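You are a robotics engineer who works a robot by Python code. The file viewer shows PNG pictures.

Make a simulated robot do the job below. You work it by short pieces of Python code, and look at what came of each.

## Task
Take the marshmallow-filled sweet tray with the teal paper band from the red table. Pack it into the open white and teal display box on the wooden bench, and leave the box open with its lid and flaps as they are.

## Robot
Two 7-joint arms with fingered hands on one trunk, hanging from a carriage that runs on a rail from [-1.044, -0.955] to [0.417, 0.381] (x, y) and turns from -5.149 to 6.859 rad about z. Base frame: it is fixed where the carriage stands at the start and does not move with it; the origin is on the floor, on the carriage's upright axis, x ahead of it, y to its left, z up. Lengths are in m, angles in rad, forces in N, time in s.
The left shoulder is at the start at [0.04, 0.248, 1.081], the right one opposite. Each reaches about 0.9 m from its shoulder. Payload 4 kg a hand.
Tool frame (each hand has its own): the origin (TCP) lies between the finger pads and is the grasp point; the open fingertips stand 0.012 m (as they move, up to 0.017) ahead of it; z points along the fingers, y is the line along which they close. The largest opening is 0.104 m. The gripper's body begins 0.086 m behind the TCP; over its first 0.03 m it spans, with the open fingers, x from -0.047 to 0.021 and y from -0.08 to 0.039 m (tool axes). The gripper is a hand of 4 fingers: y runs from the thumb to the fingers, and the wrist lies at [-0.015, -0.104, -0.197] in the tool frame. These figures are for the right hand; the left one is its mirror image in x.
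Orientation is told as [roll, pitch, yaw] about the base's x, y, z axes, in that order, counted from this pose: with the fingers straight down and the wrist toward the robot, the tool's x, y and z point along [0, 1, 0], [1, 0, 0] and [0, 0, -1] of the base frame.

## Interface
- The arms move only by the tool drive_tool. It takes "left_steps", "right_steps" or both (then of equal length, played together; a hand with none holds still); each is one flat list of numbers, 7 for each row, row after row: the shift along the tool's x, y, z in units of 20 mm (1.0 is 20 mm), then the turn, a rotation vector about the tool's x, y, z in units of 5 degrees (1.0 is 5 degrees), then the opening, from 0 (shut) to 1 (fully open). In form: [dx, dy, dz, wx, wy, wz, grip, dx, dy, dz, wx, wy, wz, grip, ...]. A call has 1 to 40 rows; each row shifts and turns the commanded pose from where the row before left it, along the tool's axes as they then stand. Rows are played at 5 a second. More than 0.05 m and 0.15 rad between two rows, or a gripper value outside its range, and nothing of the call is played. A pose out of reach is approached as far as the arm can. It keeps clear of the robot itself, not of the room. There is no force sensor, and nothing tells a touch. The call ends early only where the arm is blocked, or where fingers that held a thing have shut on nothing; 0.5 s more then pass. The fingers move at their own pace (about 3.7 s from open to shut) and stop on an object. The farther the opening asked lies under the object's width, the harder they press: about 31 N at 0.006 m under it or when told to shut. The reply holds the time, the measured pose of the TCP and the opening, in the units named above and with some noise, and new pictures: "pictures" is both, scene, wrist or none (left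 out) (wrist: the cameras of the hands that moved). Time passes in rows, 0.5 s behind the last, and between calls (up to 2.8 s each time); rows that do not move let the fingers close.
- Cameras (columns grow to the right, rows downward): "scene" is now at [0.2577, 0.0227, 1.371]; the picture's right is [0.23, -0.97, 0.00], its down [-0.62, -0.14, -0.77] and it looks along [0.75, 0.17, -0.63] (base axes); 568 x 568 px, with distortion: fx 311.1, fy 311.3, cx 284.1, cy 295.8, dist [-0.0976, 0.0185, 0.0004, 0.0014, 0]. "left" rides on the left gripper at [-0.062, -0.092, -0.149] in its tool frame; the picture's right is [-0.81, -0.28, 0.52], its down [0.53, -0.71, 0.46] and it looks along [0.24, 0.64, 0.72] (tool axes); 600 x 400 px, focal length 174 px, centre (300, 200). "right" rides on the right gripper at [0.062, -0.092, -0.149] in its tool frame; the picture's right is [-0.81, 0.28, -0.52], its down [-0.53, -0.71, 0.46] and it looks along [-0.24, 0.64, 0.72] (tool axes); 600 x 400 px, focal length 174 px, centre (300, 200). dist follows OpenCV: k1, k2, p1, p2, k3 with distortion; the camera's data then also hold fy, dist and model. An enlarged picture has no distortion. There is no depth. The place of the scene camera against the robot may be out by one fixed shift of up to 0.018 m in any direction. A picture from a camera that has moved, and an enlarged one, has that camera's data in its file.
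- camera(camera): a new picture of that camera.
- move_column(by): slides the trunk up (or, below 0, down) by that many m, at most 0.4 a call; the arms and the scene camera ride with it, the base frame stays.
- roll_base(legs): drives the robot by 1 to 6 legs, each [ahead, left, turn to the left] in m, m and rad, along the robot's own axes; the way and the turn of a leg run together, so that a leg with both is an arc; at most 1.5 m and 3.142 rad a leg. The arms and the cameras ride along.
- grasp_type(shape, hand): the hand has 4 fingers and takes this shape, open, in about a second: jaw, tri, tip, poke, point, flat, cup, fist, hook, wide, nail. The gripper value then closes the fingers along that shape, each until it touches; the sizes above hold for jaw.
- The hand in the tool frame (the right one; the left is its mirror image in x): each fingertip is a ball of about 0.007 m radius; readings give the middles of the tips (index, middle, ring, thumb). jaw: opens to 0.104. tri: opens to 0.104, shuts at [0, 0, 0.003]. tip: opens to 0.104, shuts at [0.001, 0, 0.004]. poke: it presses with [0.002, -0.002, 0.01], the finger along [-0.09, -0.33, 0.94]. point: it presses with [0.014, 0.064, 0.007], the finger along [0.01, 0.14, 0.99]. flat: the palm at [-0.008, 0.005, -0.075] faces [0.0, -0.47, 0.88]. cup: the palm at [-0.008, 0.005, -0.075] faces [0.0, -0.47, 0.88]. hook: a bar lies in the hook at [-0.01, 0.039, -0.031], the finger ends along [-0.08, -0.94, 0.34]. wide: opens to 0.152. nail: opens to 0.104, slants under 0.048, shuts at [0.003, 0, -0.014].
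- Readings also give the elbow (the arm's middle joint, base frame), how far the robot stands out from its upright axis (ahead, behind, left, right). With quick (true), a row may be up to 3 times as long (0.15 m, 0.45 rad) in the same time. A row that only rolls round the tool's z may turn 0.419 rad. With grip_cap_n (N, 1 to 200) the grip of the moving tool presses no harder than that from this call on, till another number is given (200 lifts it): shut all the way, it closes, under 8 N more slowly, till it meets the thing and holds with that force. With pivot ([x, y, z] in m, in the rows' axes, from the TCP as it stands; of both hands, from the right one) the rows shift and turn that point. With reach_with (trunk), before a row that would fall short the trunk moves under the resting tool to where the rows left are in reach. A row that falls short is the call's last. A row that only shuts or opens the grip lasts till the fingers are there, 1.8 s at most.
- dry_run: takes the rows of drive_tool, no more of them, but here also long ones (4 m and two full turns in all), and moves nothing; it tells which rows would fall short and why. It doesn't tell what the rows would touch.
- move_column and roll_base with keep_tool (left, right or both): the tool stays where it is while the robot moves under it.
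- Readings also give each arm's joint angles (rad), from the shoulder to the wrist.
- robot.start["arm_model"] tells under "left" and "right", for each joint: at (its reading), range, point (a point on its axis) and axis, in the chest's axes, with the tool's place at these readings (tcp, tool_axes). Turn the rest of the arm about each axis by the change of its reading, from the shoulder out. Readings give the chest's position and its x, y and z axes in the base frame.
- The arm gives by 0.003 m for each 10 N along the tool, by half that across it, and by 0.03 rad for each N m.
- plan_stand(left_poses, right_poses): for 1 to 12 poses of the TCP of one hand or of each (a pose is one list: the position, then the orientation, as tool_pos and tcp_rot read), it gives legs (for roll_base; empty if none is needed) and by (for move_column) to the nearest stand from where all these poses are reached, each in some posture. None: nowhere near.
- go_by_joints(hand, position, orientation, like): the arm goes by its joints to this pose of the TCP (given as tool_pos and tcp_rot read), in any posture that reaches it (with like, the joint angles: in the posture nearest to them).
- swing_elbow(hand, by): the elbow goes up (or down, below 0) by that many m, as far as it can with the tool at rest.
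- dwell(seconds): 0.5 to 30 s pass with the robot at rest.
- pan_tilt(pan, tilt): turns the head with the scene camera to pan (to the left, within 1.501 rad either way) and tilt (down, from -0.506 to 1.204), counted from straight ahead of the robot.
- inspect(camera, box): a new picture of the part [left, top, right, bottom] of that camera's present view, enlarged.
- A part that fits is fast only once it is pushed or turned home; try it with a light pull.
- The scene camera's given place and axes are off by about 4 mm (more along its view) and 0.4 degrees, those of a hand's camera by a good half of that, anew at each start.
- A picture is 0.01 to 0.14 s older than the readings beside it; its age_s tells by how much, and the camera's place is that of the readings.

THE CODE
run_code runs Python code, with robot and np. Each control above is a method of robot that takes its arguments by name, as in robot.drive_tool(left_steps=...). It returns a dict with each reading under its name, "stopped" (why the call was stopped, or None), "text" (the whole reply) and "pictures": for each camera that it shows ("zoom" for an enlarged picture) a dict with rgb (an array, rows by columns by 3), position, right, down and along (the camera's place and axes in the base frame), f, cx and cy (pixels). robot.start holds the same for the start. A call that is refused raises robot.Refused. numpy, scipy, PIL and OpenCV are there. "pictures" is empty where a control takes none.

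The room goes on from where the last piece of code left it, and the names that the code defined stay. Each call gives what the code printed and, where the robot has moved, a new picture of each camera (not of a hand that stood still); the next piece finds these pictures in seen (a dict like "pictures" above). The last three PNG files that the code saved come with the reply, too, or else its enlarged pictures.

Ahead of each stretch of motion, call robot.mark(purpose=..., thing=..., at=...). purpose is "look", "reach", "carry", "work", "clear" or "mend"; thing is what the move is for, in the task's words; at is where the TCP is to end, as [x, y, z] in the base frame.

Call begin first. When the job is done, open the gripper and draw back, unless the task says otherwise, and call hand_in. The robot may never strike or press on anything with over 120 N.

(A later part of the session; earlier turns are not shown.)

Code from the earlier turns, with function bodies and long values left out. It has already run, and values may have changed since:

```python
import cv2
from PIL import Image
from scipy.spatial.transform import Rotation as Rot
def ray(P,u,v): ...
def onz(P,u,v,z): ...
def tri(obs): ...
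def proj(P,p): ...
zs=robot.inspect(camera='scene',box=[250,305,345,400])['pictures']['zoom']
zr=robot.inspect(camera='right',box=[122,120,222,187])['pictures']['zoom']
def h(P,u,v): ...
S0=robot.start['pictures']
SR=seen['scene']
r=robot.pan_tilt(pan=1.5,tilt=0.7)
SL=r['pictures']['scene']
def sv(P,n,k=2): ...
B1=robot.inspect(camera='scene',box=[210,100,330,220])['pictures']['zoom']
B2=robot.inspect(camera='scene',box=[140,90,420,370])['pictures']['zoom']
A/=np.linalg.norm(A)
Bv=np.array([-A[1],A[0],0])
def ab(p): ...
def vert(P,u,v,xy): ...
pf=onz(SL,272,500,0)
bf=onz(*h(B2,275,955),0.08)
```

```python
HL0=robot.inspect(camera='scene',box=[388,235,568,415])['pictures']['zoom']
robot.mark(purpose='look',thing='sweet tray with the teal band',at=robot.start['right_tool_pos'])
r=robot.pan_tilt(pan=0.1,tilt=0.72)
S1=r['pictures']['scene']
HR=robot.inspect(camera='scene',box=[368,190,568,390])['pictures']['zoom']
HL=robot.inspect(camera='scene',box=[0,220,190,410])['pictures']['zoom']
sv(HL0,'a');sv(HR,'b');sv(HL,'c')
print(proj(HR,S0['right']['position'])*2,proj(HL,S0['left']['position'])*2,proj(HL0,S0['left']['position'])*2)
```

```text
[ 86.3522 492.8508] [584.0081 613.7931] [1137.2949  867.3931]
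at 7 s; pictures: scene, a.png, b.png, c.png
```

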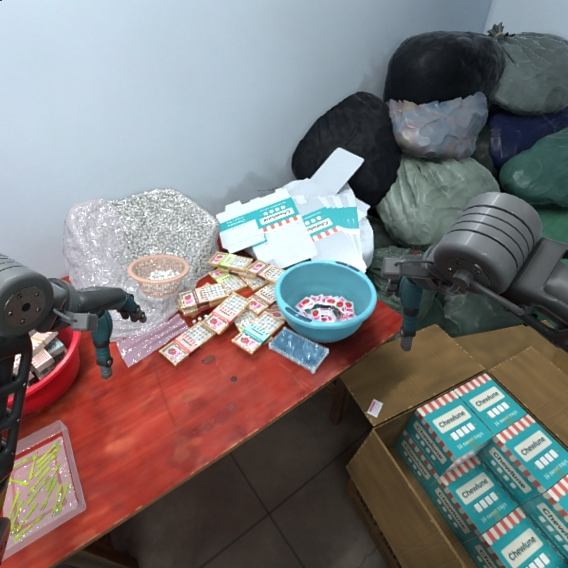

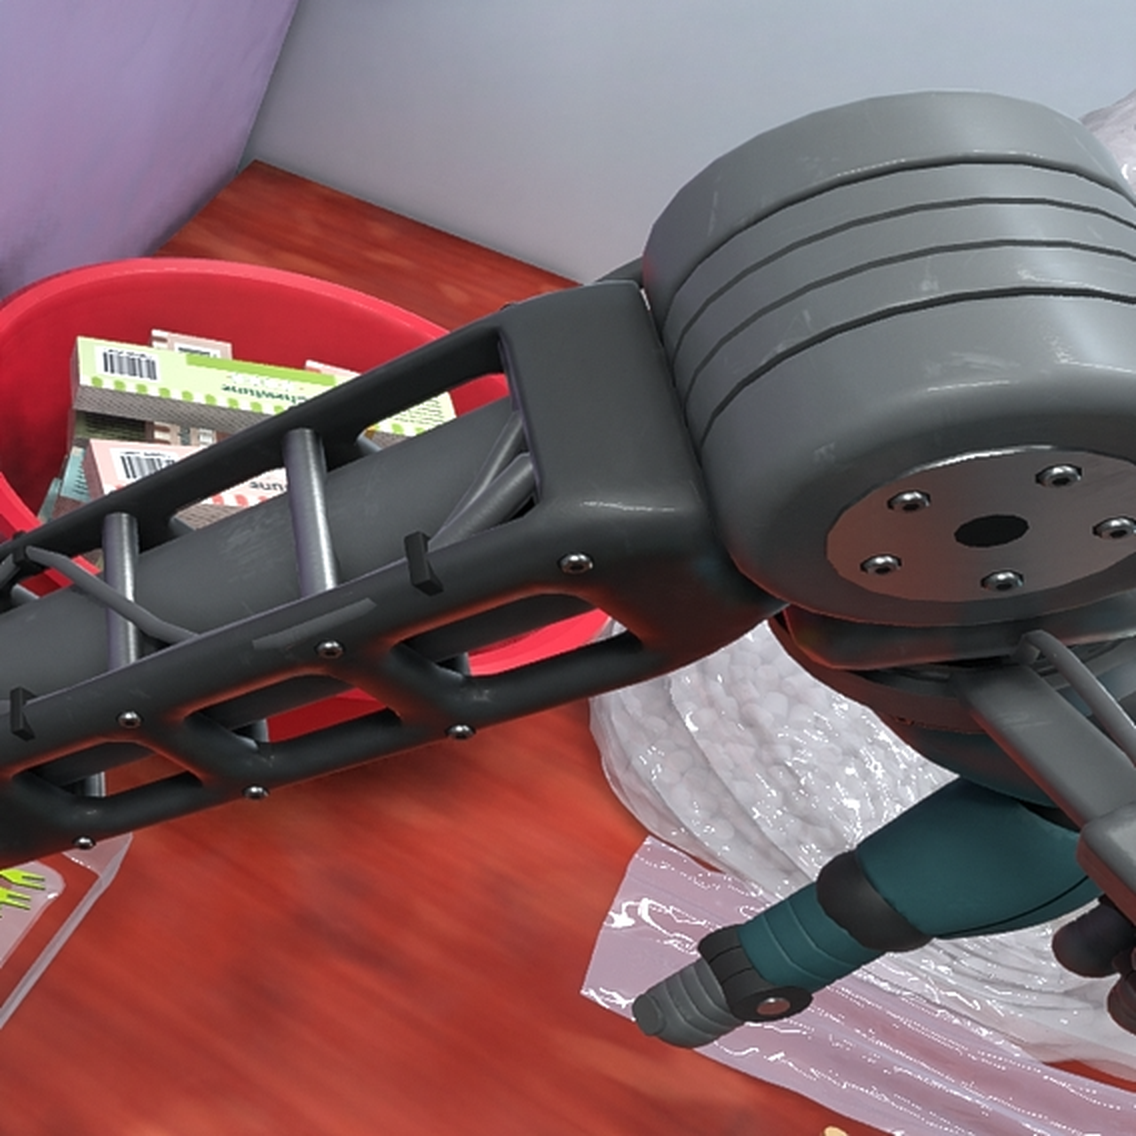

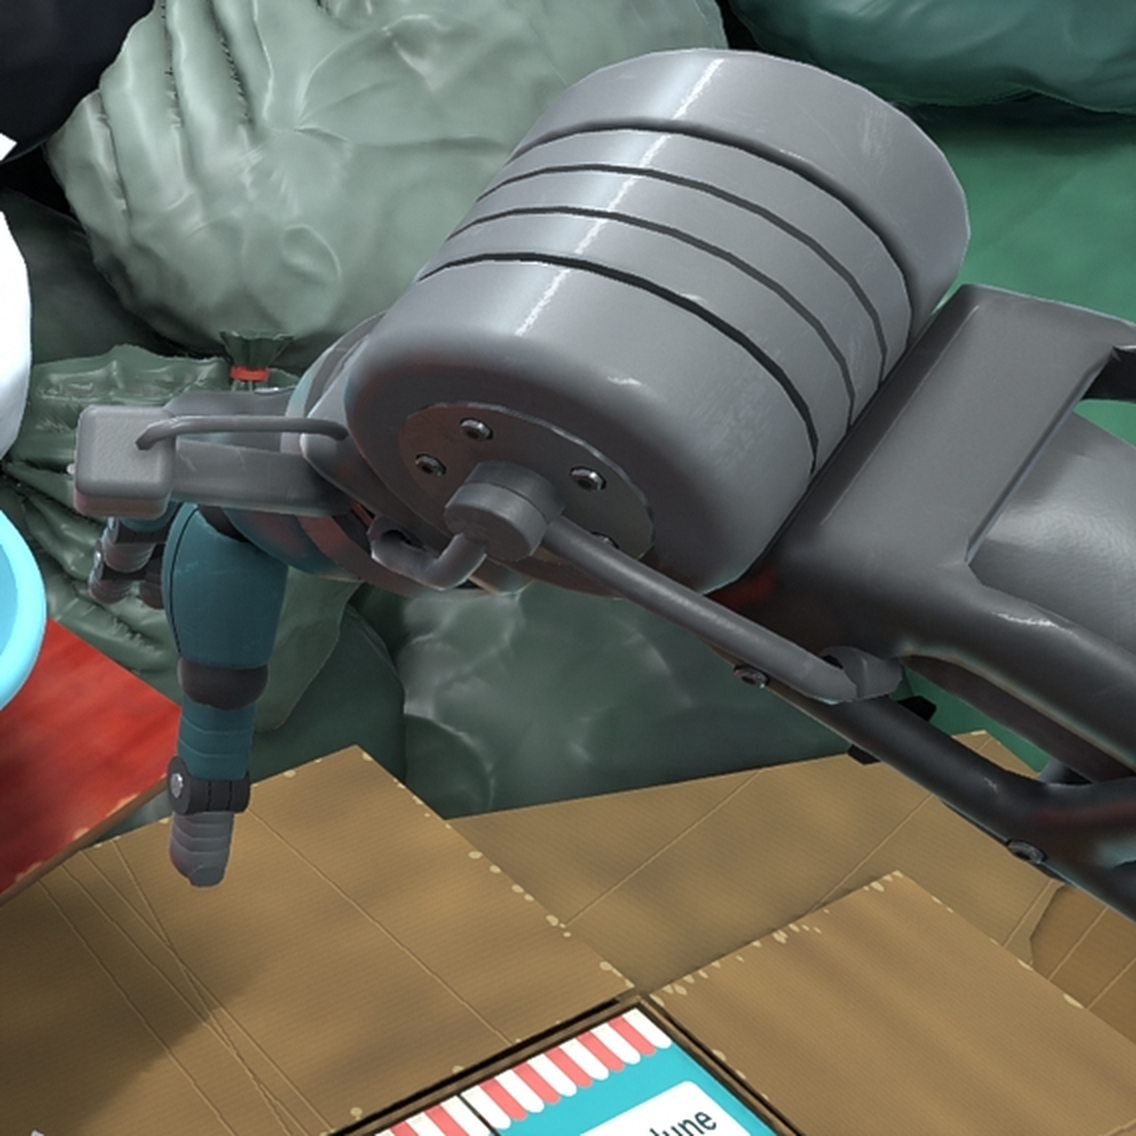

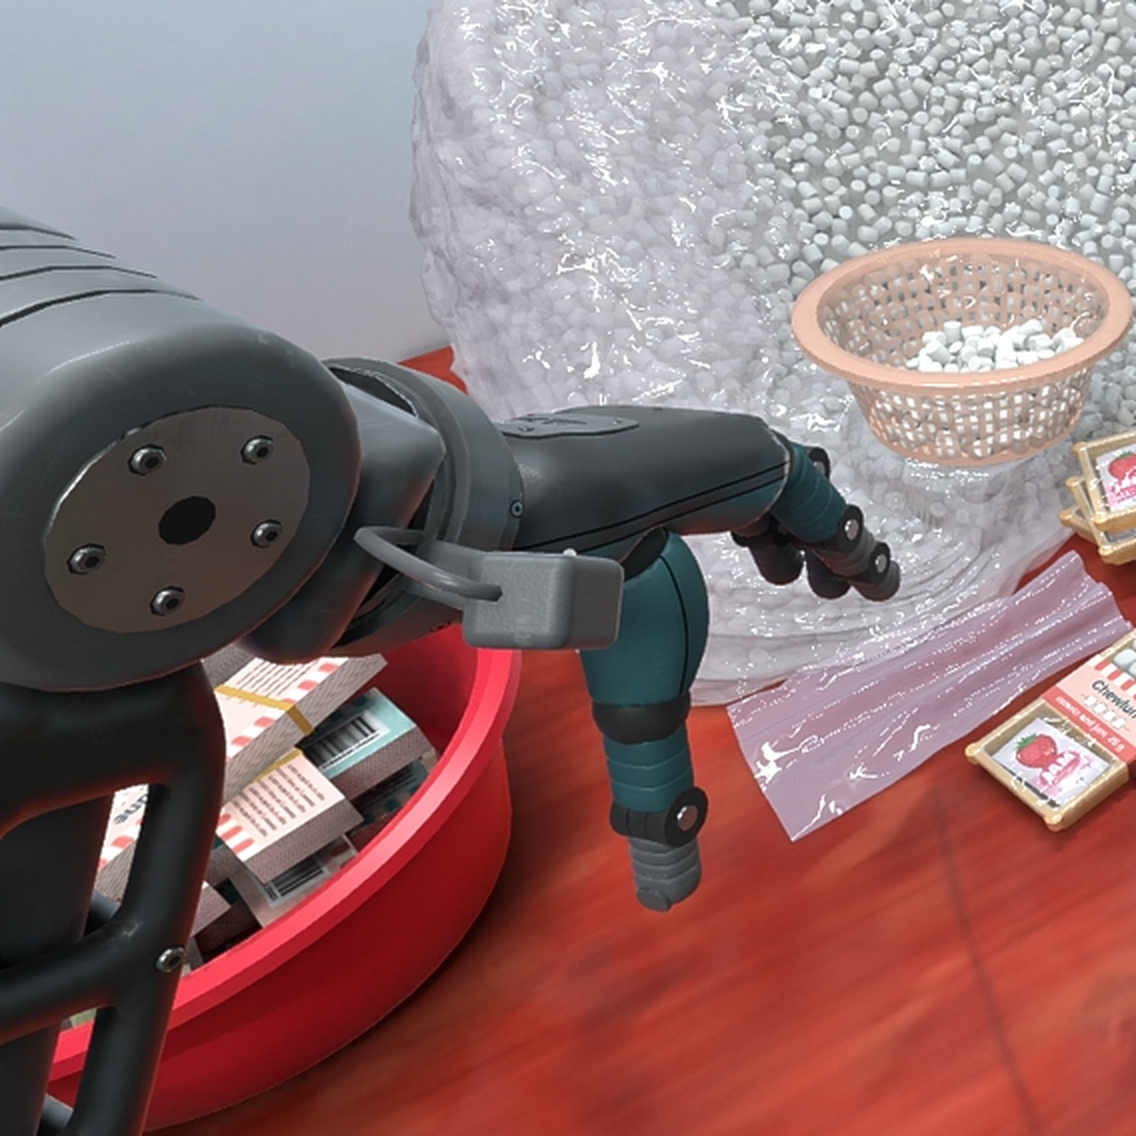

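```python
from scipy.optimize import least_squares
AM=robot.start['arm_model']
R0=np.array([[0,1,0],[1,0,0],[0,0,-1.]]).T
def Rtool(rpy): return Rot.from_euler('xyz',rpy).as_matrix()@R0
def rpy_of(R): return Rot.from_matrix(R@R0.T).as_euler('xyz')
def rod(a,t):
    K=np.array([[0,-a[2],a[1]],[a[2],0,-a[0]],[-a[1],a[0],0]]);return np.eye(3)+np.sin(t)*K+(1-np.cos(t))*K@K
MD={s:dict(at=np.array(m['at']),pt=np.array(m['point']),ax=np.array(m['axis'])/np.linalg.norm(m['axis'],axis=1)[:,None],tcp=np.array(m['tcp']),R=np.array(m['tool_axes']).T,rg=np.array(m['range'])) for s,m in AM.items()}
def fk(s,q,st):
    m=MD[s];R=rod([0,0,1],st[2]);t=np.array([st[0],st[1],st[3]]);P=[];X=[]
    for i in range(7):
        P.append(R@m['pt'][i]+t);X.append(R@m['ax'][i])
        Ri=rod(m['ax'][i],q[i]-m['at'][i]);t=t+R@(m['pt'][i]-Ri@m['pt'][i]);R=R@Ri
    return R@m['tcp']+t,R@m['R'],np.array(P),np.array(X)
def stand(r):
    c=r['chest position'];x=r['chest axes'][0];return np.array([c[0],c[1],np.arctan2(x[1],x[0]),c[2]])
def ik(s,p,R,st,q0,w=0.002):
    m=MD[s]
    def f(q):
        pp,RR,_,_=fk(s,q,st)
        return np.r_[pp-p,0.3*Rot.from_matrix(RR@R.T).as_rotvec(),w*(q-q0)]
    o=least_squares(f,np.clip(q0,m['rg'][:,0]+.021,m['rg'][:,1]-.021),bounds=(m['rg'][:,0]+.02,m['rg'][:,1]-.02))
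    return o.x,np.linalg.norm(o.fun[:6])
def circ(c,a,r,n=36):
    u=np.cross(a,[0.3,0.5,0.8]);u/=np.linalg.norm(u);v=np.cross(a,u);t=np.linspace(0,2*np.pi,n)
    return c+r*(np.outer(np.cos(t),u)+np.outer(np.sin(t),v))
def draw(P,lines,name,k=2,col=(255,255,0)):
    im=cv2.resize(P['rgb'],None,fx=k,fy=k,interpolation=cv2.INTER_CUBIC).copy()
    for L in lines:
        uv=np.array([(proj(P,p)+.5)*k-.5 for p in L])
        if len(uv)==1: cv2.circle(im,tuple(int(x) for x in uv[0]),4,(255,0,255),1)
        else: cv2.polylines(im,[np.round(uv).astype(np.int32)],False,col,1,cv2.LINE_AA)
    Image.fromarray(im).save(name+'.png')
st=stand(r)
for s,P,n in (('left',HL0,'a'),('right',HR,'b'),('left',HL,'c')):
    p,R,J,X=fk(s,r[s+'_joint angles'],st)
    ax=J[6]-J[5];ax/=np.linalg.norm(ax)
    L=[circ(J[5]+X[5]*d,X[5],0.045) for d in(-0.045,0,0.045)]+[circ(J[5]+ax*d,ax,0.036) for d in (0.055,0.075)]
    L+=[[p+R@np.array(t)] for t in r[s+'_fingertips']]
    draw(P,L,n)
```

```text
at 7 s; pictures: a.png, b.png, c.png
```

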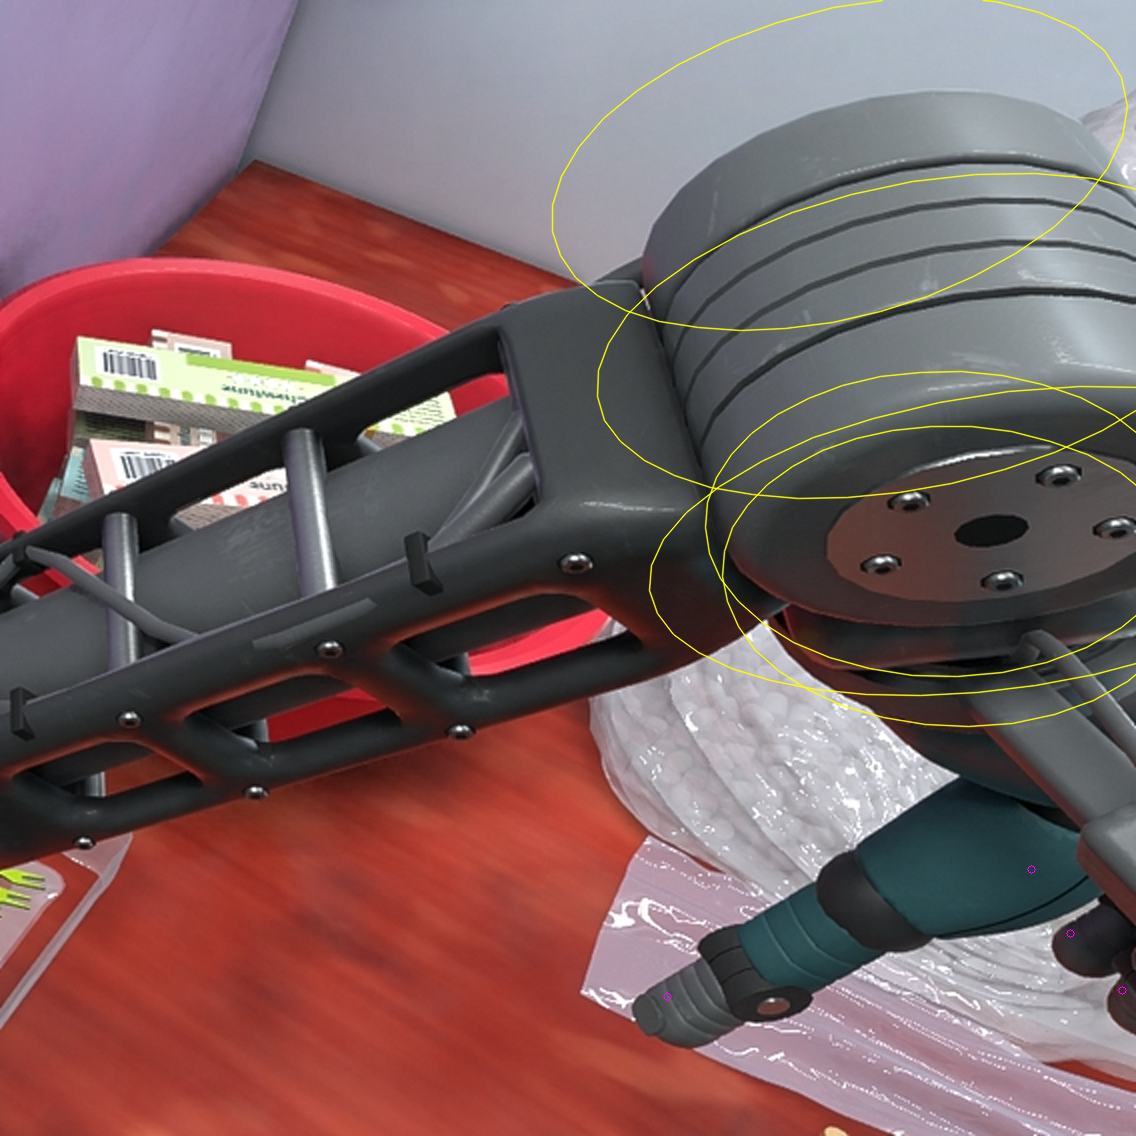

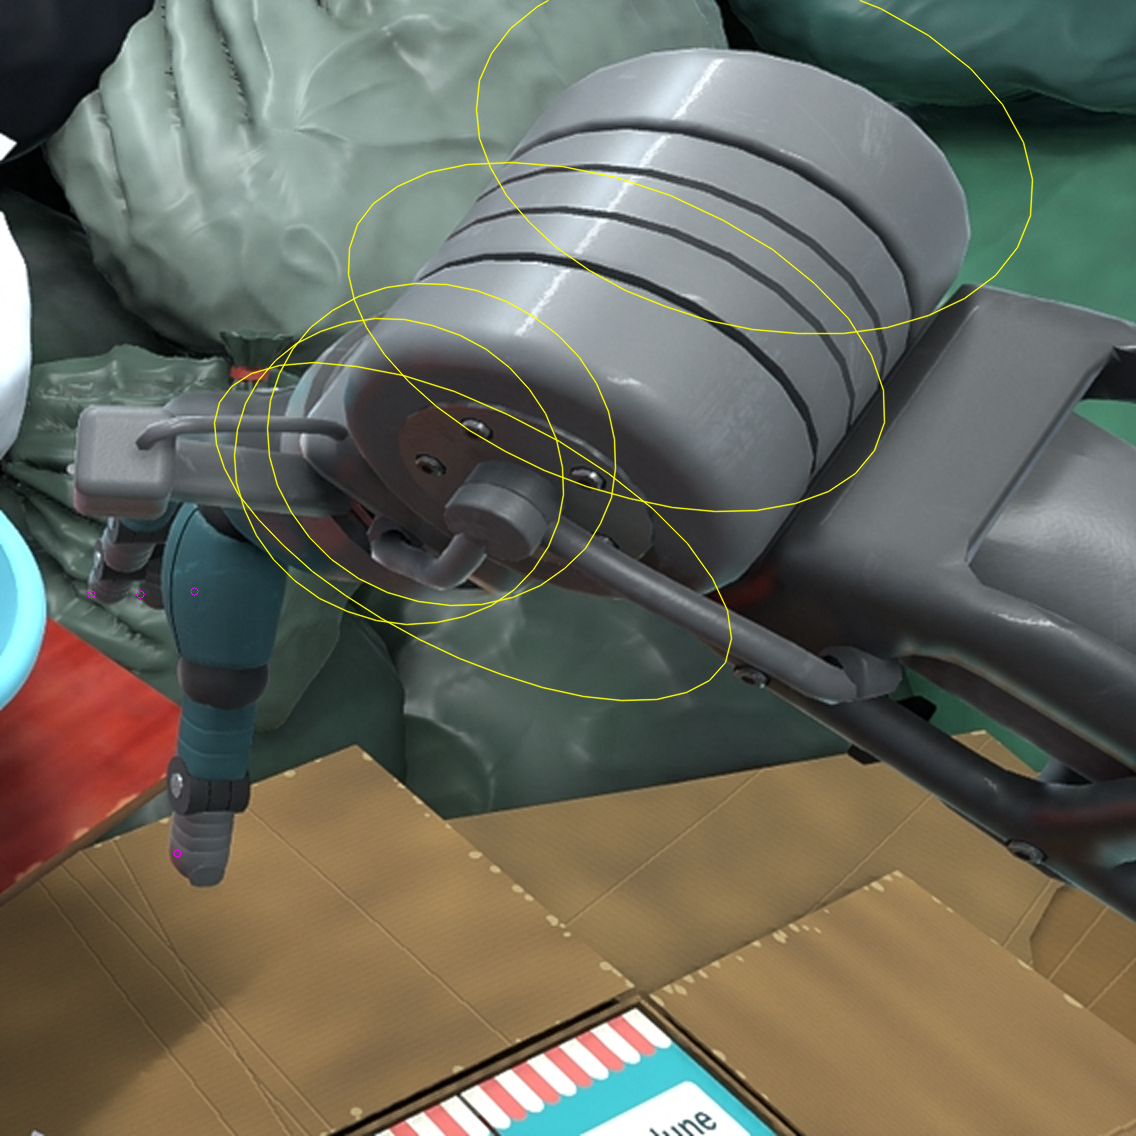

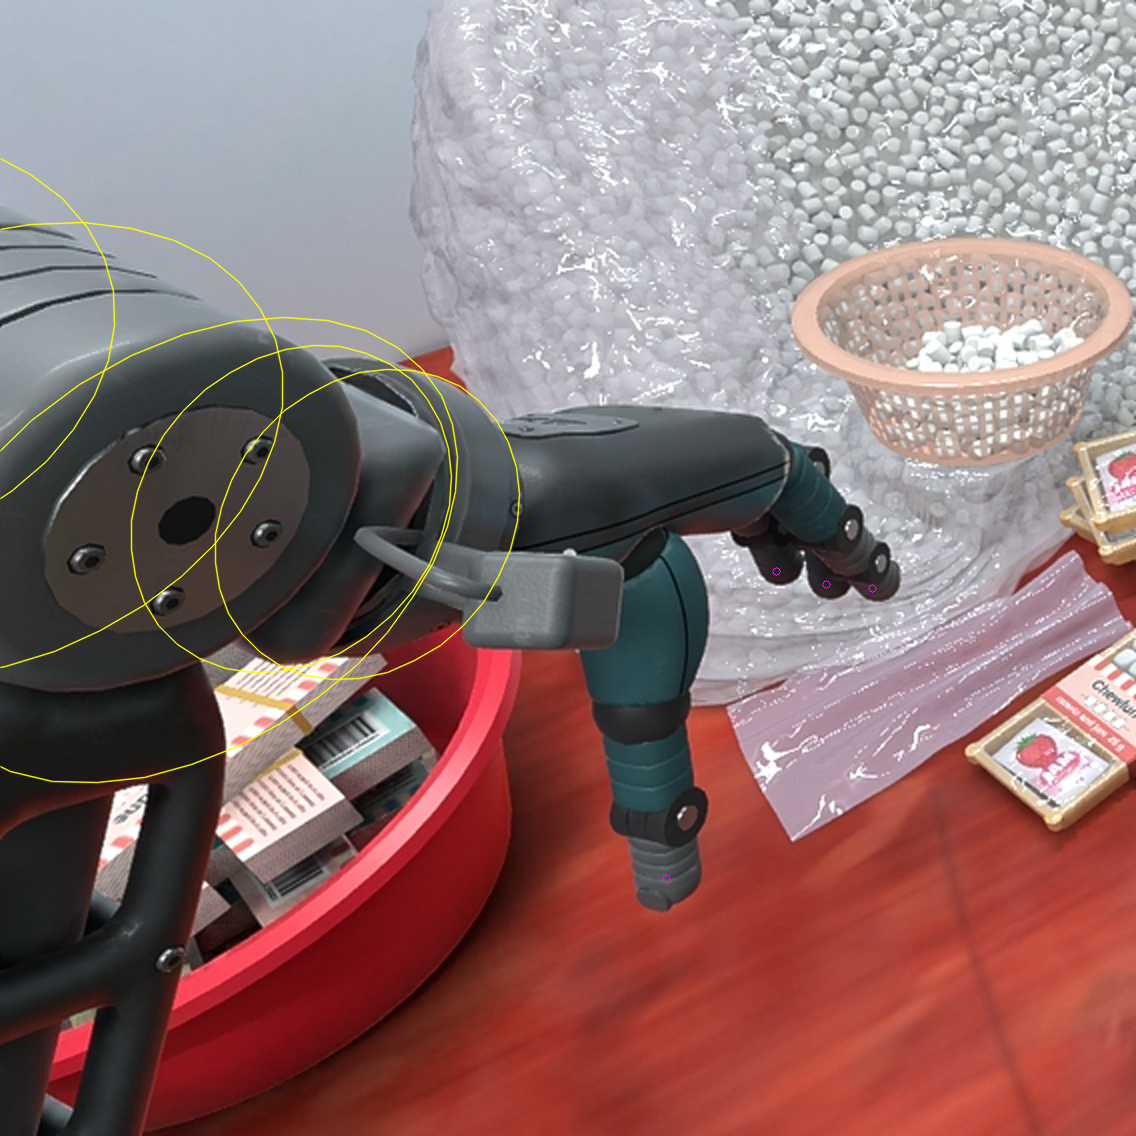

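```python
def W(a,b,z): return a*A+b*Bv+np.array([0,0,z])
angA=np.arctan2(A[1],A[0])
def Rg(yaw,tilt=0,side=0):
    # tilt>0: wrist comes over the TCP (fingers lower than thumb)
    return Rtool([0,0,yaw])@rod([1,0,0],tilt)@rod([0,1,0],side)
print(Rg(0,np.radians(15))@np.array([0,-0.104,-0.197]))
def partclear(J):
    pts=np.vstack([np.linspace(J[1],J[3],15),np.linspace(J[3],J[5],15)])
    q=np.array([ab(p) for p in pts]);lo=np.array([0.41,0.23,0]);hi=np.array([1.35,0.28,1.21])
    return np.linalg.norm(np.maximum(0,np.maximum(lo-q,q-hi)),axis=1).min()
def family(s,p,R,st,n=14,seed=0):
    rng=np.random.default_rng(seed);out=[]
    for i in range(n):
        q0=MD[s]['at'] if i==0 else MD[s]['at']+rng.normal(0,0.9,7)
        q,e=ik(s,p,R,st,q0,0.001)
        if e<0.002: out.append(q)
    return out
G=np.array([0.795,0.14,0.754]);yawG=np.radians(58.8)
for a,hd in ((0.45,20),(0.56,20),(0.56,45),(0.56,70)):
    st=np.r_[W(a,0,0)[:2],np.radians(hd),1.481]
    q,e=ik('right',G,Rg(yawG),st,MD['right']['at']);J=fk('right',q,st)[2]
    print('grasp',a,hd,q,round(e,4),J[3])
for zc in (1.40,1.481):
  for hd in (150,165,180,195):
    st=np.r_[W(0.56,0,0)[:2],np.radians(hd),zc]
    for nm,p,R in (('o1',W(0.897,0.71,0.915),Rg(angA,0.07)),('o2',W(0.89,0.712,0.922),Rg(angA+np.pi/2,0.26))):
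        q,e=ik('right',p,R,st,MD['right']['at']);J=fk('right',q,st)[2]
        print(zc,hd,nm,q,round(e,4),'reach',round(np.linalg.norm(J[5]-J[1]),3),'clear',round(partclear(J),3))
```

```text
[-0.0495  0.      0.2172]
grasp 0.45 20 [ 0.4852  0.8025 -1.6038  1.0929 -2.4907 -0.1204 -2.7939] 0.0001 [ 0.6348 -0.076   1.2616]
grasp 0.56 20 [ 0.1249  0.9566 -1.2906  1.2507 -2.5095 -0.1681 -2.982 ] 0.0001 [ 0.6534 -0.063   1.2726]
grasp 0.56 45 [-0.754   0.7816 -0.36    1.2846 -2.6764 -0.2868 -2.982 ] 0.0001 [ 0.673  -0.0259  1.2878]
grasp 0.56 70 [-1.0183  0.4503 -0.1268  1.091  -2.6242 -0.5663 -2.982 ] 0.0001 [0.7096 0.0635 1.3008]
1.4 150 o1 [ 1.0631  0.7247 -1.4905  0.8012 -2.2044  1.3924 -1.0104] 0.0 reach 0.647 clear 0.105
1.4 150 o2 [ 1.0137  1.0024 -1.4555  1.0266 -1.8225  0.7537 -2.7028] 0.0 reach 0.619 clear 0.109
1.4 165 o1 [ 1.0027  1.1889 -1.6138  1.1515 -2.0384  1.3127 -0.8275] 0.0 reach 0.601 clear 0.148
1.4 165 o2 [ 1.04    1.4189 -1.7296  1.272  -1.6947  0.5508 -2.5595] 0.0 reach 0.581 clear 0.165
1.4 180 o1 [ 1.0539  1.5473 -1.9126  1.3267 -1.8766  1.1124 -0.7232] 0.0 reach 0.571 clear 0.182
1.4 180 o2 [ 1.2905  1.7662 -2.1687  1.3794 -1.5676  0.3805 -2.5936] 0.0001 reach 0.561 clear 0.188
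1.4 195 o1 [ 1.2604  1.8547 -2.3087  1.3765 -1.8053  0.9385 -0.7237] 0.0 reach 0.561 clear 0.19
1.4 195 o2 [ 1.786   2.3335 -2.3003  1.3653 -1.7394  0.607  -2.8595] 0.0001 reach 0.564 clear 0.152
1.481 150 o1 [ 0.9753  0.3881 -1.4716  0.1873 -2.1772  1.1306 -1.1871] 0.0058 reach 0.679 clear 0.142
1.481 150 o2 [ 0.8644  0.7891 -1.3236  0.6863 -1.7801  0.6472 -2.899 ] 0.0001 reach 0.657 clear 0.141
1.481 165 o1 [ 0.83    0.9822 -1.5279  0.8389 -2.0527  1.1748 -0.8789] 0.0 reach 0.643 clear 0.189
1.481 165 o2 [ 0.7645  1.2243 -1.5601  1.0129 -1.6044  0.4344 -2.6705] 0.0001 reach 0.621 clear 0.207
1.481 180 o1 [ 0.7666  1.3242 -1.7998  1.0589 -1.7872  0.955  -0.7275] 0.0 reach 0.615 clear 0.239
1.481 180 o2 [ 0.6026  1.4941 -1.7744  1.1393 -1.0621  0.1508 -2.8851] 0.0003 reach 0.603 clear 0.253
1.481 195 o1 [ 0.6674  1.4916 -2.1263  1.1171 -1.429   0.6321 -0.7201] 0.0 reach 0.606 clear 0.26
1.481 195 o2 [ 0.5937  1.5448 -2.3099  1.1225 -1.7763 -0.311  -1.7349] 0.0001 reach 0.605 clear 0.264
at 7 s; pictures: none, as the robot has not moved
```

```python
def swivel_family(s,p,R,st,q):
    out=[];m=MD[s]
    def f(q):
        pp,RR,_,_=fk(s,q,st);return np.r_[pp-p,0.3*Rot.from_matrix(RR@R.T).as_rotvec()]
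    def Jm(q): return np.array([(f(q+1e-5*e)-f(q))/1e-5 for e in np.eye(7)]).T
    for sg in (1,-1):
        x=q.copy();prev=None
        for i in range(30):
            n=np.linalg.svd(Jm(x))[2][-1]
            n=n*sg if prev is None else n*np.sign(n@prev)
            prev=n;x=x+0.15*n
            for _ in range(2): x=x-np.linalg.pinv(Jm(x))@f(x)
            mg=min((x-m['rg'][:,0]).min(),(m['rg'][:,1]-x).min())
            if mg<0: break
            out.append((mg,x.copy()))
    return out
for a,hd in ((0.3,20),(0.3,40),(0.38,0),(0.38,20),(0.38,40),(0.38,60),(0.46,20),(0.46,40),(0.46,60)):
    st=np.r_[W(a,0,0)[:2],np.radians(hd),1.481]
    for dz in (0,0.15):
        p=G+[0,0,dz]
        q,e=ik('right',p,Rg(yawG),st,MD['right']['at']);J=fk('right',q,st)[2]
        F=swivel_family('right',p,Rg(yawG),st,q) if e<0.002 else []
        b=max(F,key=lambda t:t[0]) if F else None
        print(a,hd,dz,np.round(q,2),round(e,3),'reach',round(np.linalg.norm(J[5]-J[1]),3),'best',b and (round(b[0],2),np.round(b[1],2)))
print('bowl dot',tri([h(zs,963,298),h(zr,1106,453)]))
zb=tri([h(zs,963,298),h(zr,1106,453)])[0][2]
print([onz(S1,u,v,zb) for u,v in ((274,292),(377,294),(325,260),(325,331))])
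```

```text
0.3 20 0 [ 0.79  0.33 -2.16  0.46 -2.6  -0.32 -2.13] 0.0 reach 0.672 best (np.float64(0.32), array([ 0.8 ,  0.31, -2.25,  0.46, -2.48, -0.34, -2.17]))
0.3 20 0.15 [ 1.15  0.81 -2.09  1.37 -2.23  0.09 -2.64] 0.0 reach 0.562 best (np.float64(0.44), array([ 1.17,  0.8 , -2.12,  1.37, -2.32,  0.08, -2.53]))
0.3 40 0 [ 0.41  0.84 -1.46  0.94 -2.34 -0.15 -2.74] 0.0 reach 0.631 best (np.float64(0.35), array([ 0.38,  0.83, -1.4 ,  0.94, -2.45, -0.14, -2.66]))
0.3 40 0.15 [ 0.37  1.27 -1.29  1.62 -2.83  0.15 -2.22] 0.0 reach 0.511 best (np.float64(0.33), array([ 0.15,  1.24, -1.01,  1.62, -2.53,  0.18, -2.59]))
0.38 0 0 [ 0.75  0.02 -2.33  0.2  -2.84 -0.47 -1.95] 0.006 reach 0.679 best None
0.38 0 0.15 [ 1.34  0.41 -2.43  1.29 -2.37 -0.06 -2.36] 0.0 reach 0.577 best (np.float64(0.16), array([ 1.33,  0.42, -2.4 ,  1.29, -2.59, -0.05, -2.16]))
0.38 20 0 [ 0.69  0.64 -1.86  0.9  -2.48 -0.16 -2.59] 0.0 reach 0.635 best (np.float64(0.34), array([ 0.71,  0.63, -1.91,  0.9 , -2.37, -0.17, -2.67]))
0.38 20 0.15 [ 0.9   1.05 -1.81  1.59 -2.48  0.16 -2.63] 0.0 reach 0.517 best (np.float64(0.3), array([ 0.94,  1.04, -1.87,  1.59, -2.56,  0.15, -2.52]))
0.38 40 0 [ 0.02  0.92 -1.03  1.14 -2.36 -0.12 -2.96] 0.0 reach 0.603 best (np.float64(0.23), array([-0.02,  0.9 , -0.96,  1.14, -2.59, -0.1 , -2.77]))
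0.38 40 0.15 [-0.5   1.25 -0.44  1.77 -2.84  0.16 -2.42] 0.0 reach 0.476 best (np.float64(0.26), array([-0.57,  1.19, -0.32,  1.77, -2.57,  0.18, -2.74]))
0.38 60 0 [-0.64  0.82 -0.36  1.19 -2.4  -0.23 -2.98] 0.0 reach 0.594 best (np.float64(0.19), array([-0.66,  0.77, -0.28,  1.19, -2.63, -0.2 , -2.82]))
0.38 60 0.15 [ 1.44  2.05 -2.55  1.93 -2.84  0.02 -2.25] 0.07 reach 0.436 best None
0.46 20 0 [ 0.45  0.82 -1.57  1.11 -2.49 -0.12 -2.82] 0.0 reach 0.607 best (np.float64(0.26), array([ 0.43,  0.82, -1.54,  1.11, -2.6 , -0.11, -2.73]))
0.46 20 0.15 [ 0.61  1.22 -1.59  1.75 -2.75  0.15 -2.5 ] 0.0 reach 0.481 best (np.float64(0.27), array([ 0.5 ,  1.22, -1.46,  1.75, -2.59,  0.16, -2.69]))
0.46 40 0 [-0.32  0.91 -0.71  1.25 -2.51 -0.14 -2.98] 0.0 reach 0.584 best (np.float64(0.13), array([-0.36,  0.88, -0.65,  1.25, -2.73, -0.13, -2.8 ]))
0.46 40 0.15 [ 1.44  1.69 -2.55  1.93 -2.84  0.05 -2.26] 0.065 reach 0.435 best None
0.46 60 0 [-0.82  0.7  -0.22  1.24 -2.54 -0.3  -2.98] 0.0 reach 0.587 best (np.float64(0.1), array([-0.83,  0.68, -0.18,  1.24, -2.66, -0.28, -2.9 ]))
0.46 60 0.15 [ 0.84  1.57 -2.55  1.67 -1.72 -0.75 -2.98] 0.072 reach 0.5 best None
bowl dot (array([0.7775, 0.0315, 0.8518]), array([0.0004, 0.0004]))
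[array([0.8544, 0.0951, 0.8518]), array([ 0.8727, -0.1668,  0.8518]), array([ 1.0105, -0.0344,  0.8518]), array([ 0.7331, -0.0345,  0.8518])]
at 7 s; pictures: none, as the robot has not moved
```

```python
def show(r,keys=('stopped','right_tool_pos','right_tcp_rot','right_grip_width','right_fingertips','right_joint angles','right_elbow','left_tool_pos','left_elbow','robot x, y, heading','chest position','head pan, tilt')):
    for k in keys: print(k,r.get(k))
robot.mark(purpose='reach',thing='sweet tray with the teal paper band',at=[0.785,0.146,0.754])
r=robot.move_column(by=0.36,keep_tool='right');show(r)
if not r['stopped']:
    r=robot.swing_elbow(hand='left',by=0.1);print(r['text'])
st=stand(r)
for a,hd in ((0,0),(0.1,10),(0.2,20),(0.3,30)):
    s2=np.r_[W(a,0,0)[:2],np.radians(hd),st[3]]
    print(a,hd,partclear(fk('left',r['left_joint angles'],s2)[2]),fk('right',r['right_joint angles'],s2)[0])
```

```text
stopped None
right_tool_pos [0.6222, -0.1322, 1.0179]
right_tcp_rot [0.0, -0.002, 0.0]
right_grip_width 0.1039
right_fingertips [[0.0056, 0.0578, 0.0035], [-0.0109, 0.0592, 0.0035], [-0.0284, 0.059, 0.0006], [-0.0009, -0.0583, 0.0007]]
right_joint angles [1.164, 0.593, -1.616, 1.497, -2.532, 0.977, -1.901]
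right_elbow [0.3004, -0.4032, 1.3241]
left_tool_pos [0.557, 0.3103, 1.3337]
left_elbow [0.2482, 0.4223, 1.2567]
robot x, y, heading [-0.0037, -0.0014, -0.001]
chest position [-0.0, -0.0006, 1.4384]
head pan, tilt [0.099, 0.721]
time_s: 14.3
left_tool_pos: [0.557, 0.3099, 1.3338]
left_tcp_rot: [0.0, 0.0, 0.0]
left_grip_width: 0.1036
left_shape: jaw
left_fingertips: [[-0.0056, 0.0579, 0.0029], [0.0112, 0.0587, 0.0035], [0.0284, 0.0598, 0.0001], [0.0004, -0.0589, 0.0019]]
left_joint angles: [0.974, 1.002, -0.586, 1.958, 1.004, -1.607, 0.637]
left_elbow: [0.2101, 0.5118, 1.3526]
right_tool_pos: [0.6222, -0.1325, 1.0181]
right_tcp_rot: [0.0, -0.002, 0.0]
right_grip_width: 0.1039
right_shape: jaw
right_fingertips: [[0.0056, 0.0578, 0.0035], [-0.0109, 0.0592, 0.0035], [-0.0284, 0.059, 0.0006], [-0.0009, -0.0583, 0.0007]]
right_joint angles: [1.162, 0.592, -1.616, 1.492, -2.536, 0.974, -1.899]
right_elbow: [0.3019, -0.4033, 1.3235]
trunk travel left (down, up): [-0.563, 0.2]
robot x, y, heading: [-0.0037, -0.0014, -0.001]
stands out: [0.699, 0.094, 0.595, 0.475]
chest position: [-0.0, -0.0008, 1.4405]
chest axes: [[1.0, 0.0, 0.0], [0.0, 1.0, -0.0001], [0.0, 0.0001, 1.0]]
head pan, tilt: [0.099, 0.721]
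0 0 0.14542466010232524 [ 0.623  -0.133   1.0174]
0.1 10 0.15067193358948558 [0.7104 0.0446 1.0174]
0.2 20 0.17995521375543813 [0.7785 0.223  1.0174]
0.3 30 0.1986990034297765 [0.8274 0.3987 1.0174]
at 14 s; pictures: scene, left
```

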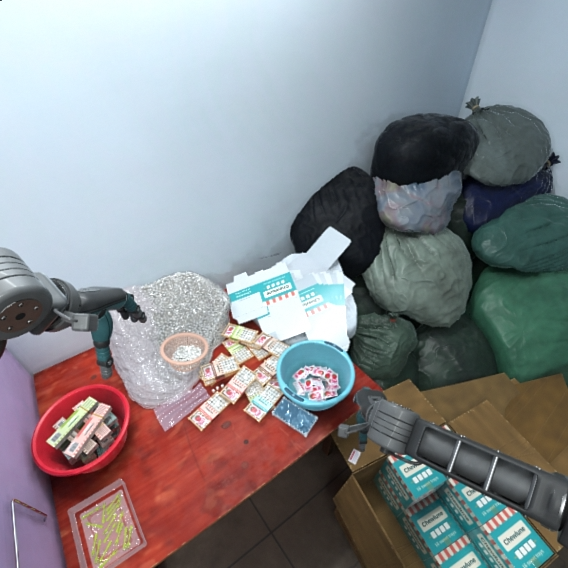

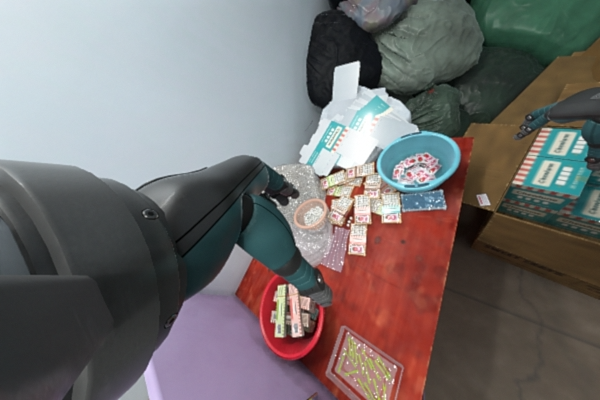

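```python
S2=seen['scene']
zs2=robot.inspect(camera='scene',box=[225,355,320,450])['pictures']['zoom']
robot.mark(purpose='look',thing='open display box',at=r['right_tool_pos'])
r=robot.pan_tilt(pan=1.5,tilt=0.7)
S3=r['pictures']['scene']
u,v=proj(S3,W(0.888,0.718,1.04));print(u,v)
B3=robot.inspect(camera='scene',box=[int(u-52),int(v-52),int(u+52),int(v+52)])['pictures']['zoom']
sv(B3,'a');sv(zs2,'b')
```

```text
266.2146601984001 261.8055270992694
at 16 s; pictures: scene, a.png, b.png
```

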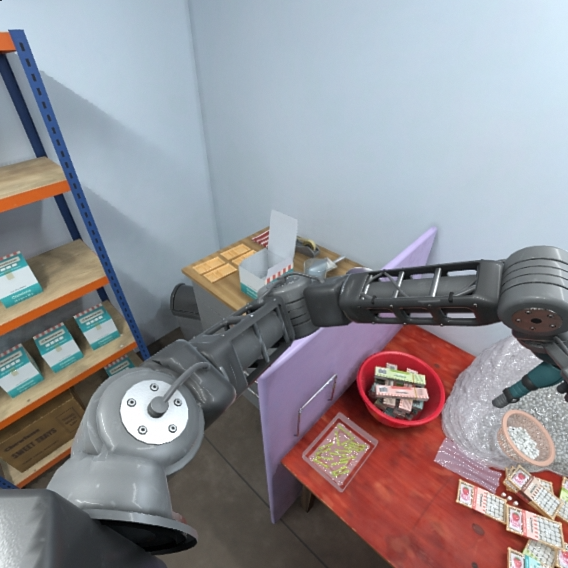

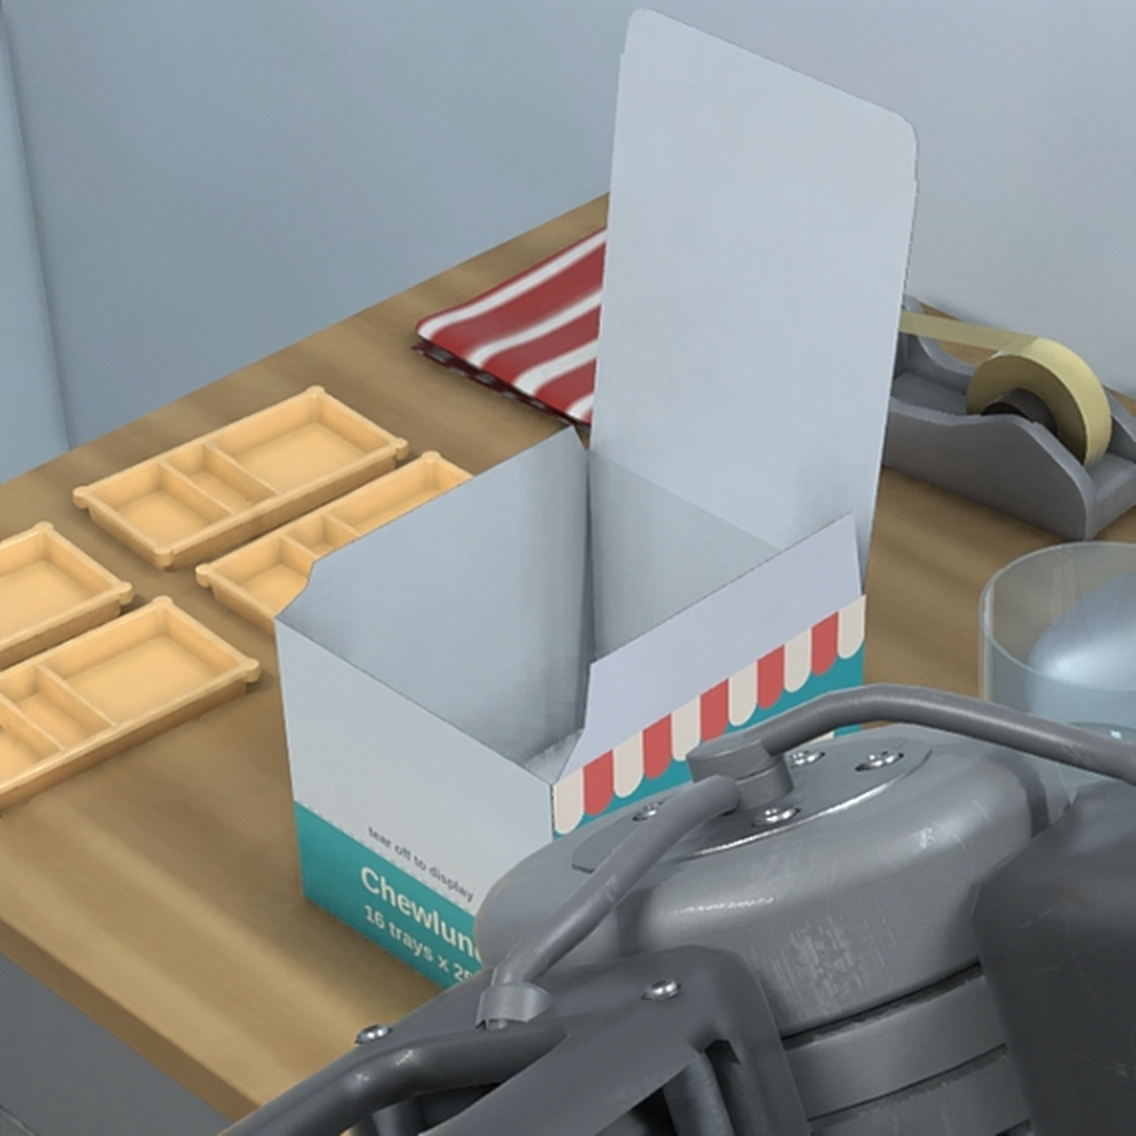

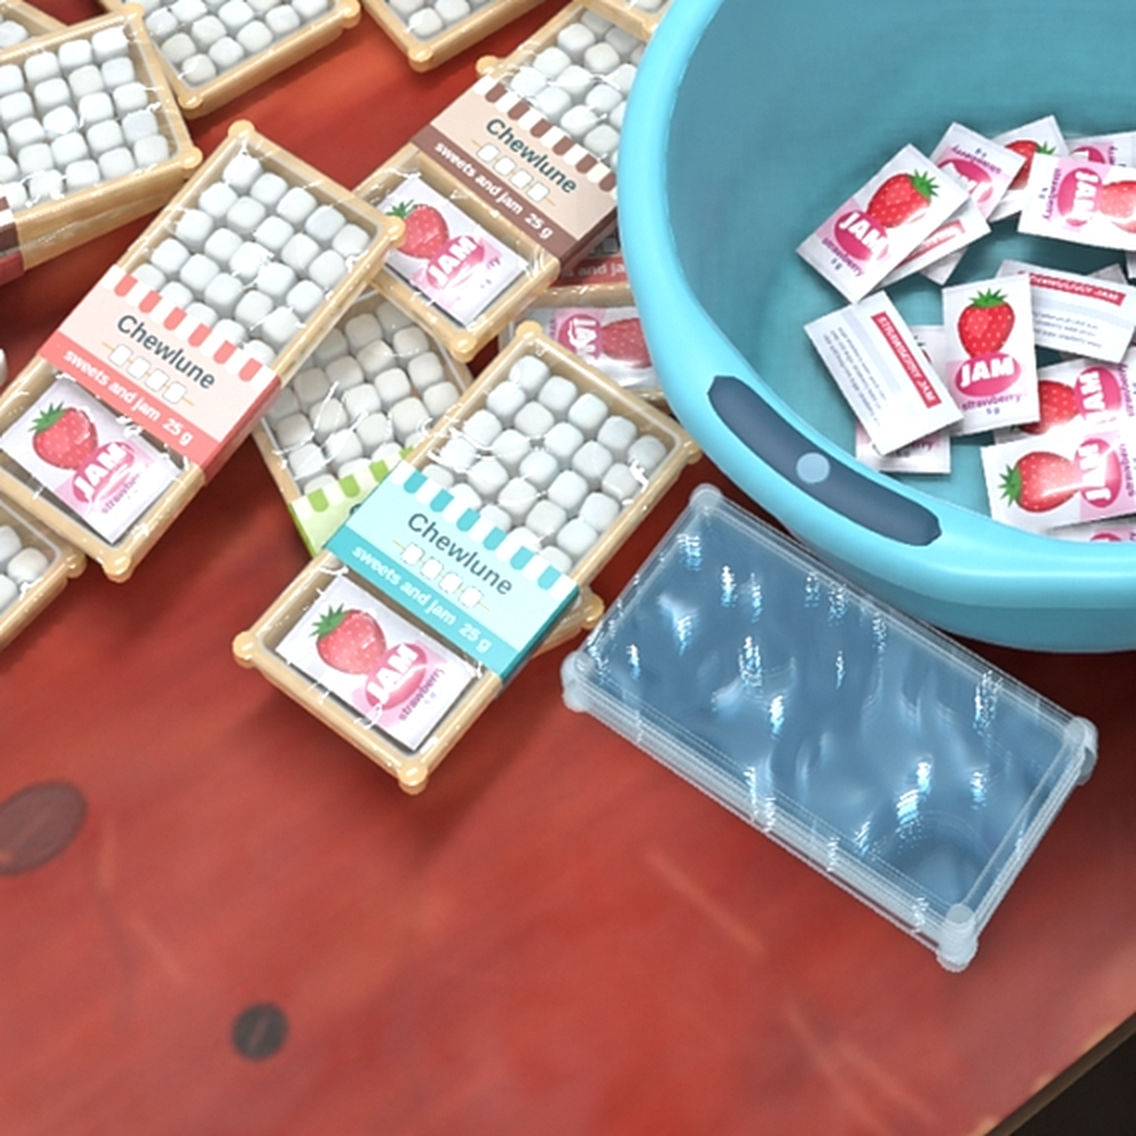

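```python
bp={'FL':[(215,711),(275,618)],'FR':[(491,813),(552,785)],'BR':[(809,699),(865,595)],'BL':[(534,612),(590,450)],
'footFL':[(250,1050),(305,895)],
'lfF':[(253,657),(314,562)],'lfF0':[(247,683),(308,584)],'lfB':[(516,578),(573,426)],
'rfF':[(531,676),(591,664)],'rfF0':[(524,750),(583,731)],'rfB':[(798,590),(853,512)],
'lidL':[(565,140),(622,54)],'lidR':[(867,196),(917,181)],
'floor':[None,(583,730)],
'e1':[(118,843),(161,603)],'e2':[(205,885),(251,666)],'e3':[(46,772),(82,493)],'e4':[(122,811),(165,553)]}
BX={}
for k,v in bp.items():
    if v[0] is None: continue
    p,e=tri([h(B1,*v[0]),h(B3,*v[1])]);BX[k]=p;print(k,ab(p),e)
print('floor',ab(vert(*h(B3,583,730),BX['BL'])))
print(np.linalg.norm(BX['e1']-BX['e2']),np.linalg.norm(BX['e3']-BX['e4']))
z=BX['e3'][2]
q=[onz(*h(B3,*x),z) for x in [(82,493),(165,553),(401,444),(315,392)]]
print([round(np.linalg.norm(q[i]-q[(i+1)%4]),4) for i in range(4)])
q=[onz(*h(zs2,*x),0.7555) for x in [(247,644),(412,772),(690,444),(529,332)]]
print(q,[round(np.linalg.norm(q[i]-q[(i+1)%4]),4) for i in range(4)])
print('knob dia',np.linalg.norm(onz(*h(zs,362,687),.7555)-onz(*h(zs,403,687),.7555)))
```

```text
FL [0.8053 0.7888 1.0321] [0.0008 0.0008]
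FR [0.805  0.6424 1.0324] [0.0008 0.0008]
BR [0.9651 0.6431 1.0313] [0.0007 0.0007]
BL [0.965  0.7883 1.032 ] [0.0006 0.0006]
footFL [0.8043 0.7889 0.9022] [0.0006 0.0006]
lfF [0.8259 0.7896 1.0462] [0.0005 0.0005]
lfF0 [0.8229 0.7908 1.0374] [0.0005 0.0005]
lfB [0.9566 0.7887 1.0464] [0.0005 0.0005]
rfF [0.8261 0.643  1.0717] [0.0009 0.0009]
rfF0 [0.8167 0.638  1.0513] [0.001 0.001]
rfB [0.9575 0.643  1.071 ] [0.0008 0.0008]
lidL [0.987  0.7862 1.1907] [0.0007 0.0007]
lidR [0.9887 0.6439 1.1896] [0.001 0.001]
e1 [0.8821 0.9728 0.9147] [0.0005 0.0005]
e2 [0.8797 0.9096 0.9137] [0.0008 0.0008]
e3 [0.9125 1.067  0.915 ] [0.0003 0.0003]
e4 [0.9075 1.0025 0.9145] [0. 0.]
floor [0.959  0.7938 0.8965]
0.06322422395295133 0.0647697785200516
[np.float64(0.0655), np.float64(0.1315), np.float64(0.0638), np.float64(0.1296)]
[array([0.7664, 0.1944, 0.7555]), array([0.733 , 0.1405, 0.7555]), array([0.8435, 0.073 , 0.7555]), array([0.8773, 0.127 , 0.7555])] [np.float64(0.0633), np.float64(0.1295), np.float64(0.0637), np.float64(0.1298)]
knob dia 0.008592379087049061
at 16 s; pictures: none, as the robot has not moved
```

```python
def leg_to(r,a,hd):
    x,y,th=r['robot x, y, heading'];D=W(a,0,0)[:2]-np.array([x,y]);dt=hd-th
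    k=1 if abs(dt)<1e-6 else (dt/2)/np.sin(dt/2)
    v=rod([0,0,1],-(th+dt/2))[:2,:2]@D*k
    return [float(v[0]),float(v[1]),float(dt)]
robot.mark(purpose='reach',thing='sweet tray with the teal paper band',at=[0.785,0.146,0.757])
r=robot.pan_tilt(pan=-0.55,tilt=1.05)
leg=leg_to(r,0.30,np.radians(21));print(leg)
r=robot.roll_base(legs=[leg]);print(r['text'])
```

```text
[0.25985107724806017, 0.16044717343326767, 0.3675191429188092]
time_s: 21.0
left_tool_pos: [0.6333, 0.6922, 1.3348]
left_tcp_rot: [0.001, 0.0, 0.367]
left_grip_width: 0.1036
left_shape: jaw
left_fingertips: [[-0.0056, 0.0579, 0.0029], [0.0112, 0.0587, 0.0035], [0.0284, 0.0598, 0.0001], [0.0004, -0.0589, 0.0019]]
left_joint angles: [0.974, 1.0, -0.583, 1.958, 1.002, -1.607, 0.635]
left_elbow: [0.239, 0.7583, 1.3551]
right_tool_pos: [0.8517, 0.3038, 1.0184]
right_tcp_rot: [0.001, -0.002, 0.368]
right_grip_width: 0.1039
right_shape: jaw
right_fingertips: [[0.0056, 0.0578, 0.0035], [-0.0109, 0.0592, 0.0035], [-0.0284, 0.059, 0.0006], [-0.0009, -0.0583, 0.0007]]
right_joint angles: [1.162, 0.592, -1.616, 1.494, -2.536, 0.974, -1.899]
right_elbow: [0.6504, -0.0619, 1.3263]
trunk travel left (down, up): [-0.563, 0.2]
robot x, y, heading: [0.2231, 0.205, 0.372]
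stands out: [0.699, 0.094, 0.595, 0.475]
chest position: [0.2247, 0.2047, 1.4413]
chest axes: [[0.9337, 0.3582, 0.0], [-0.3582, 0.9337, -0.0001], [0.0, 0.0001, 1.0]]
head pan, tilt: [-0.55, 1.051]
at 21 s; pictures: scene, right, left
```

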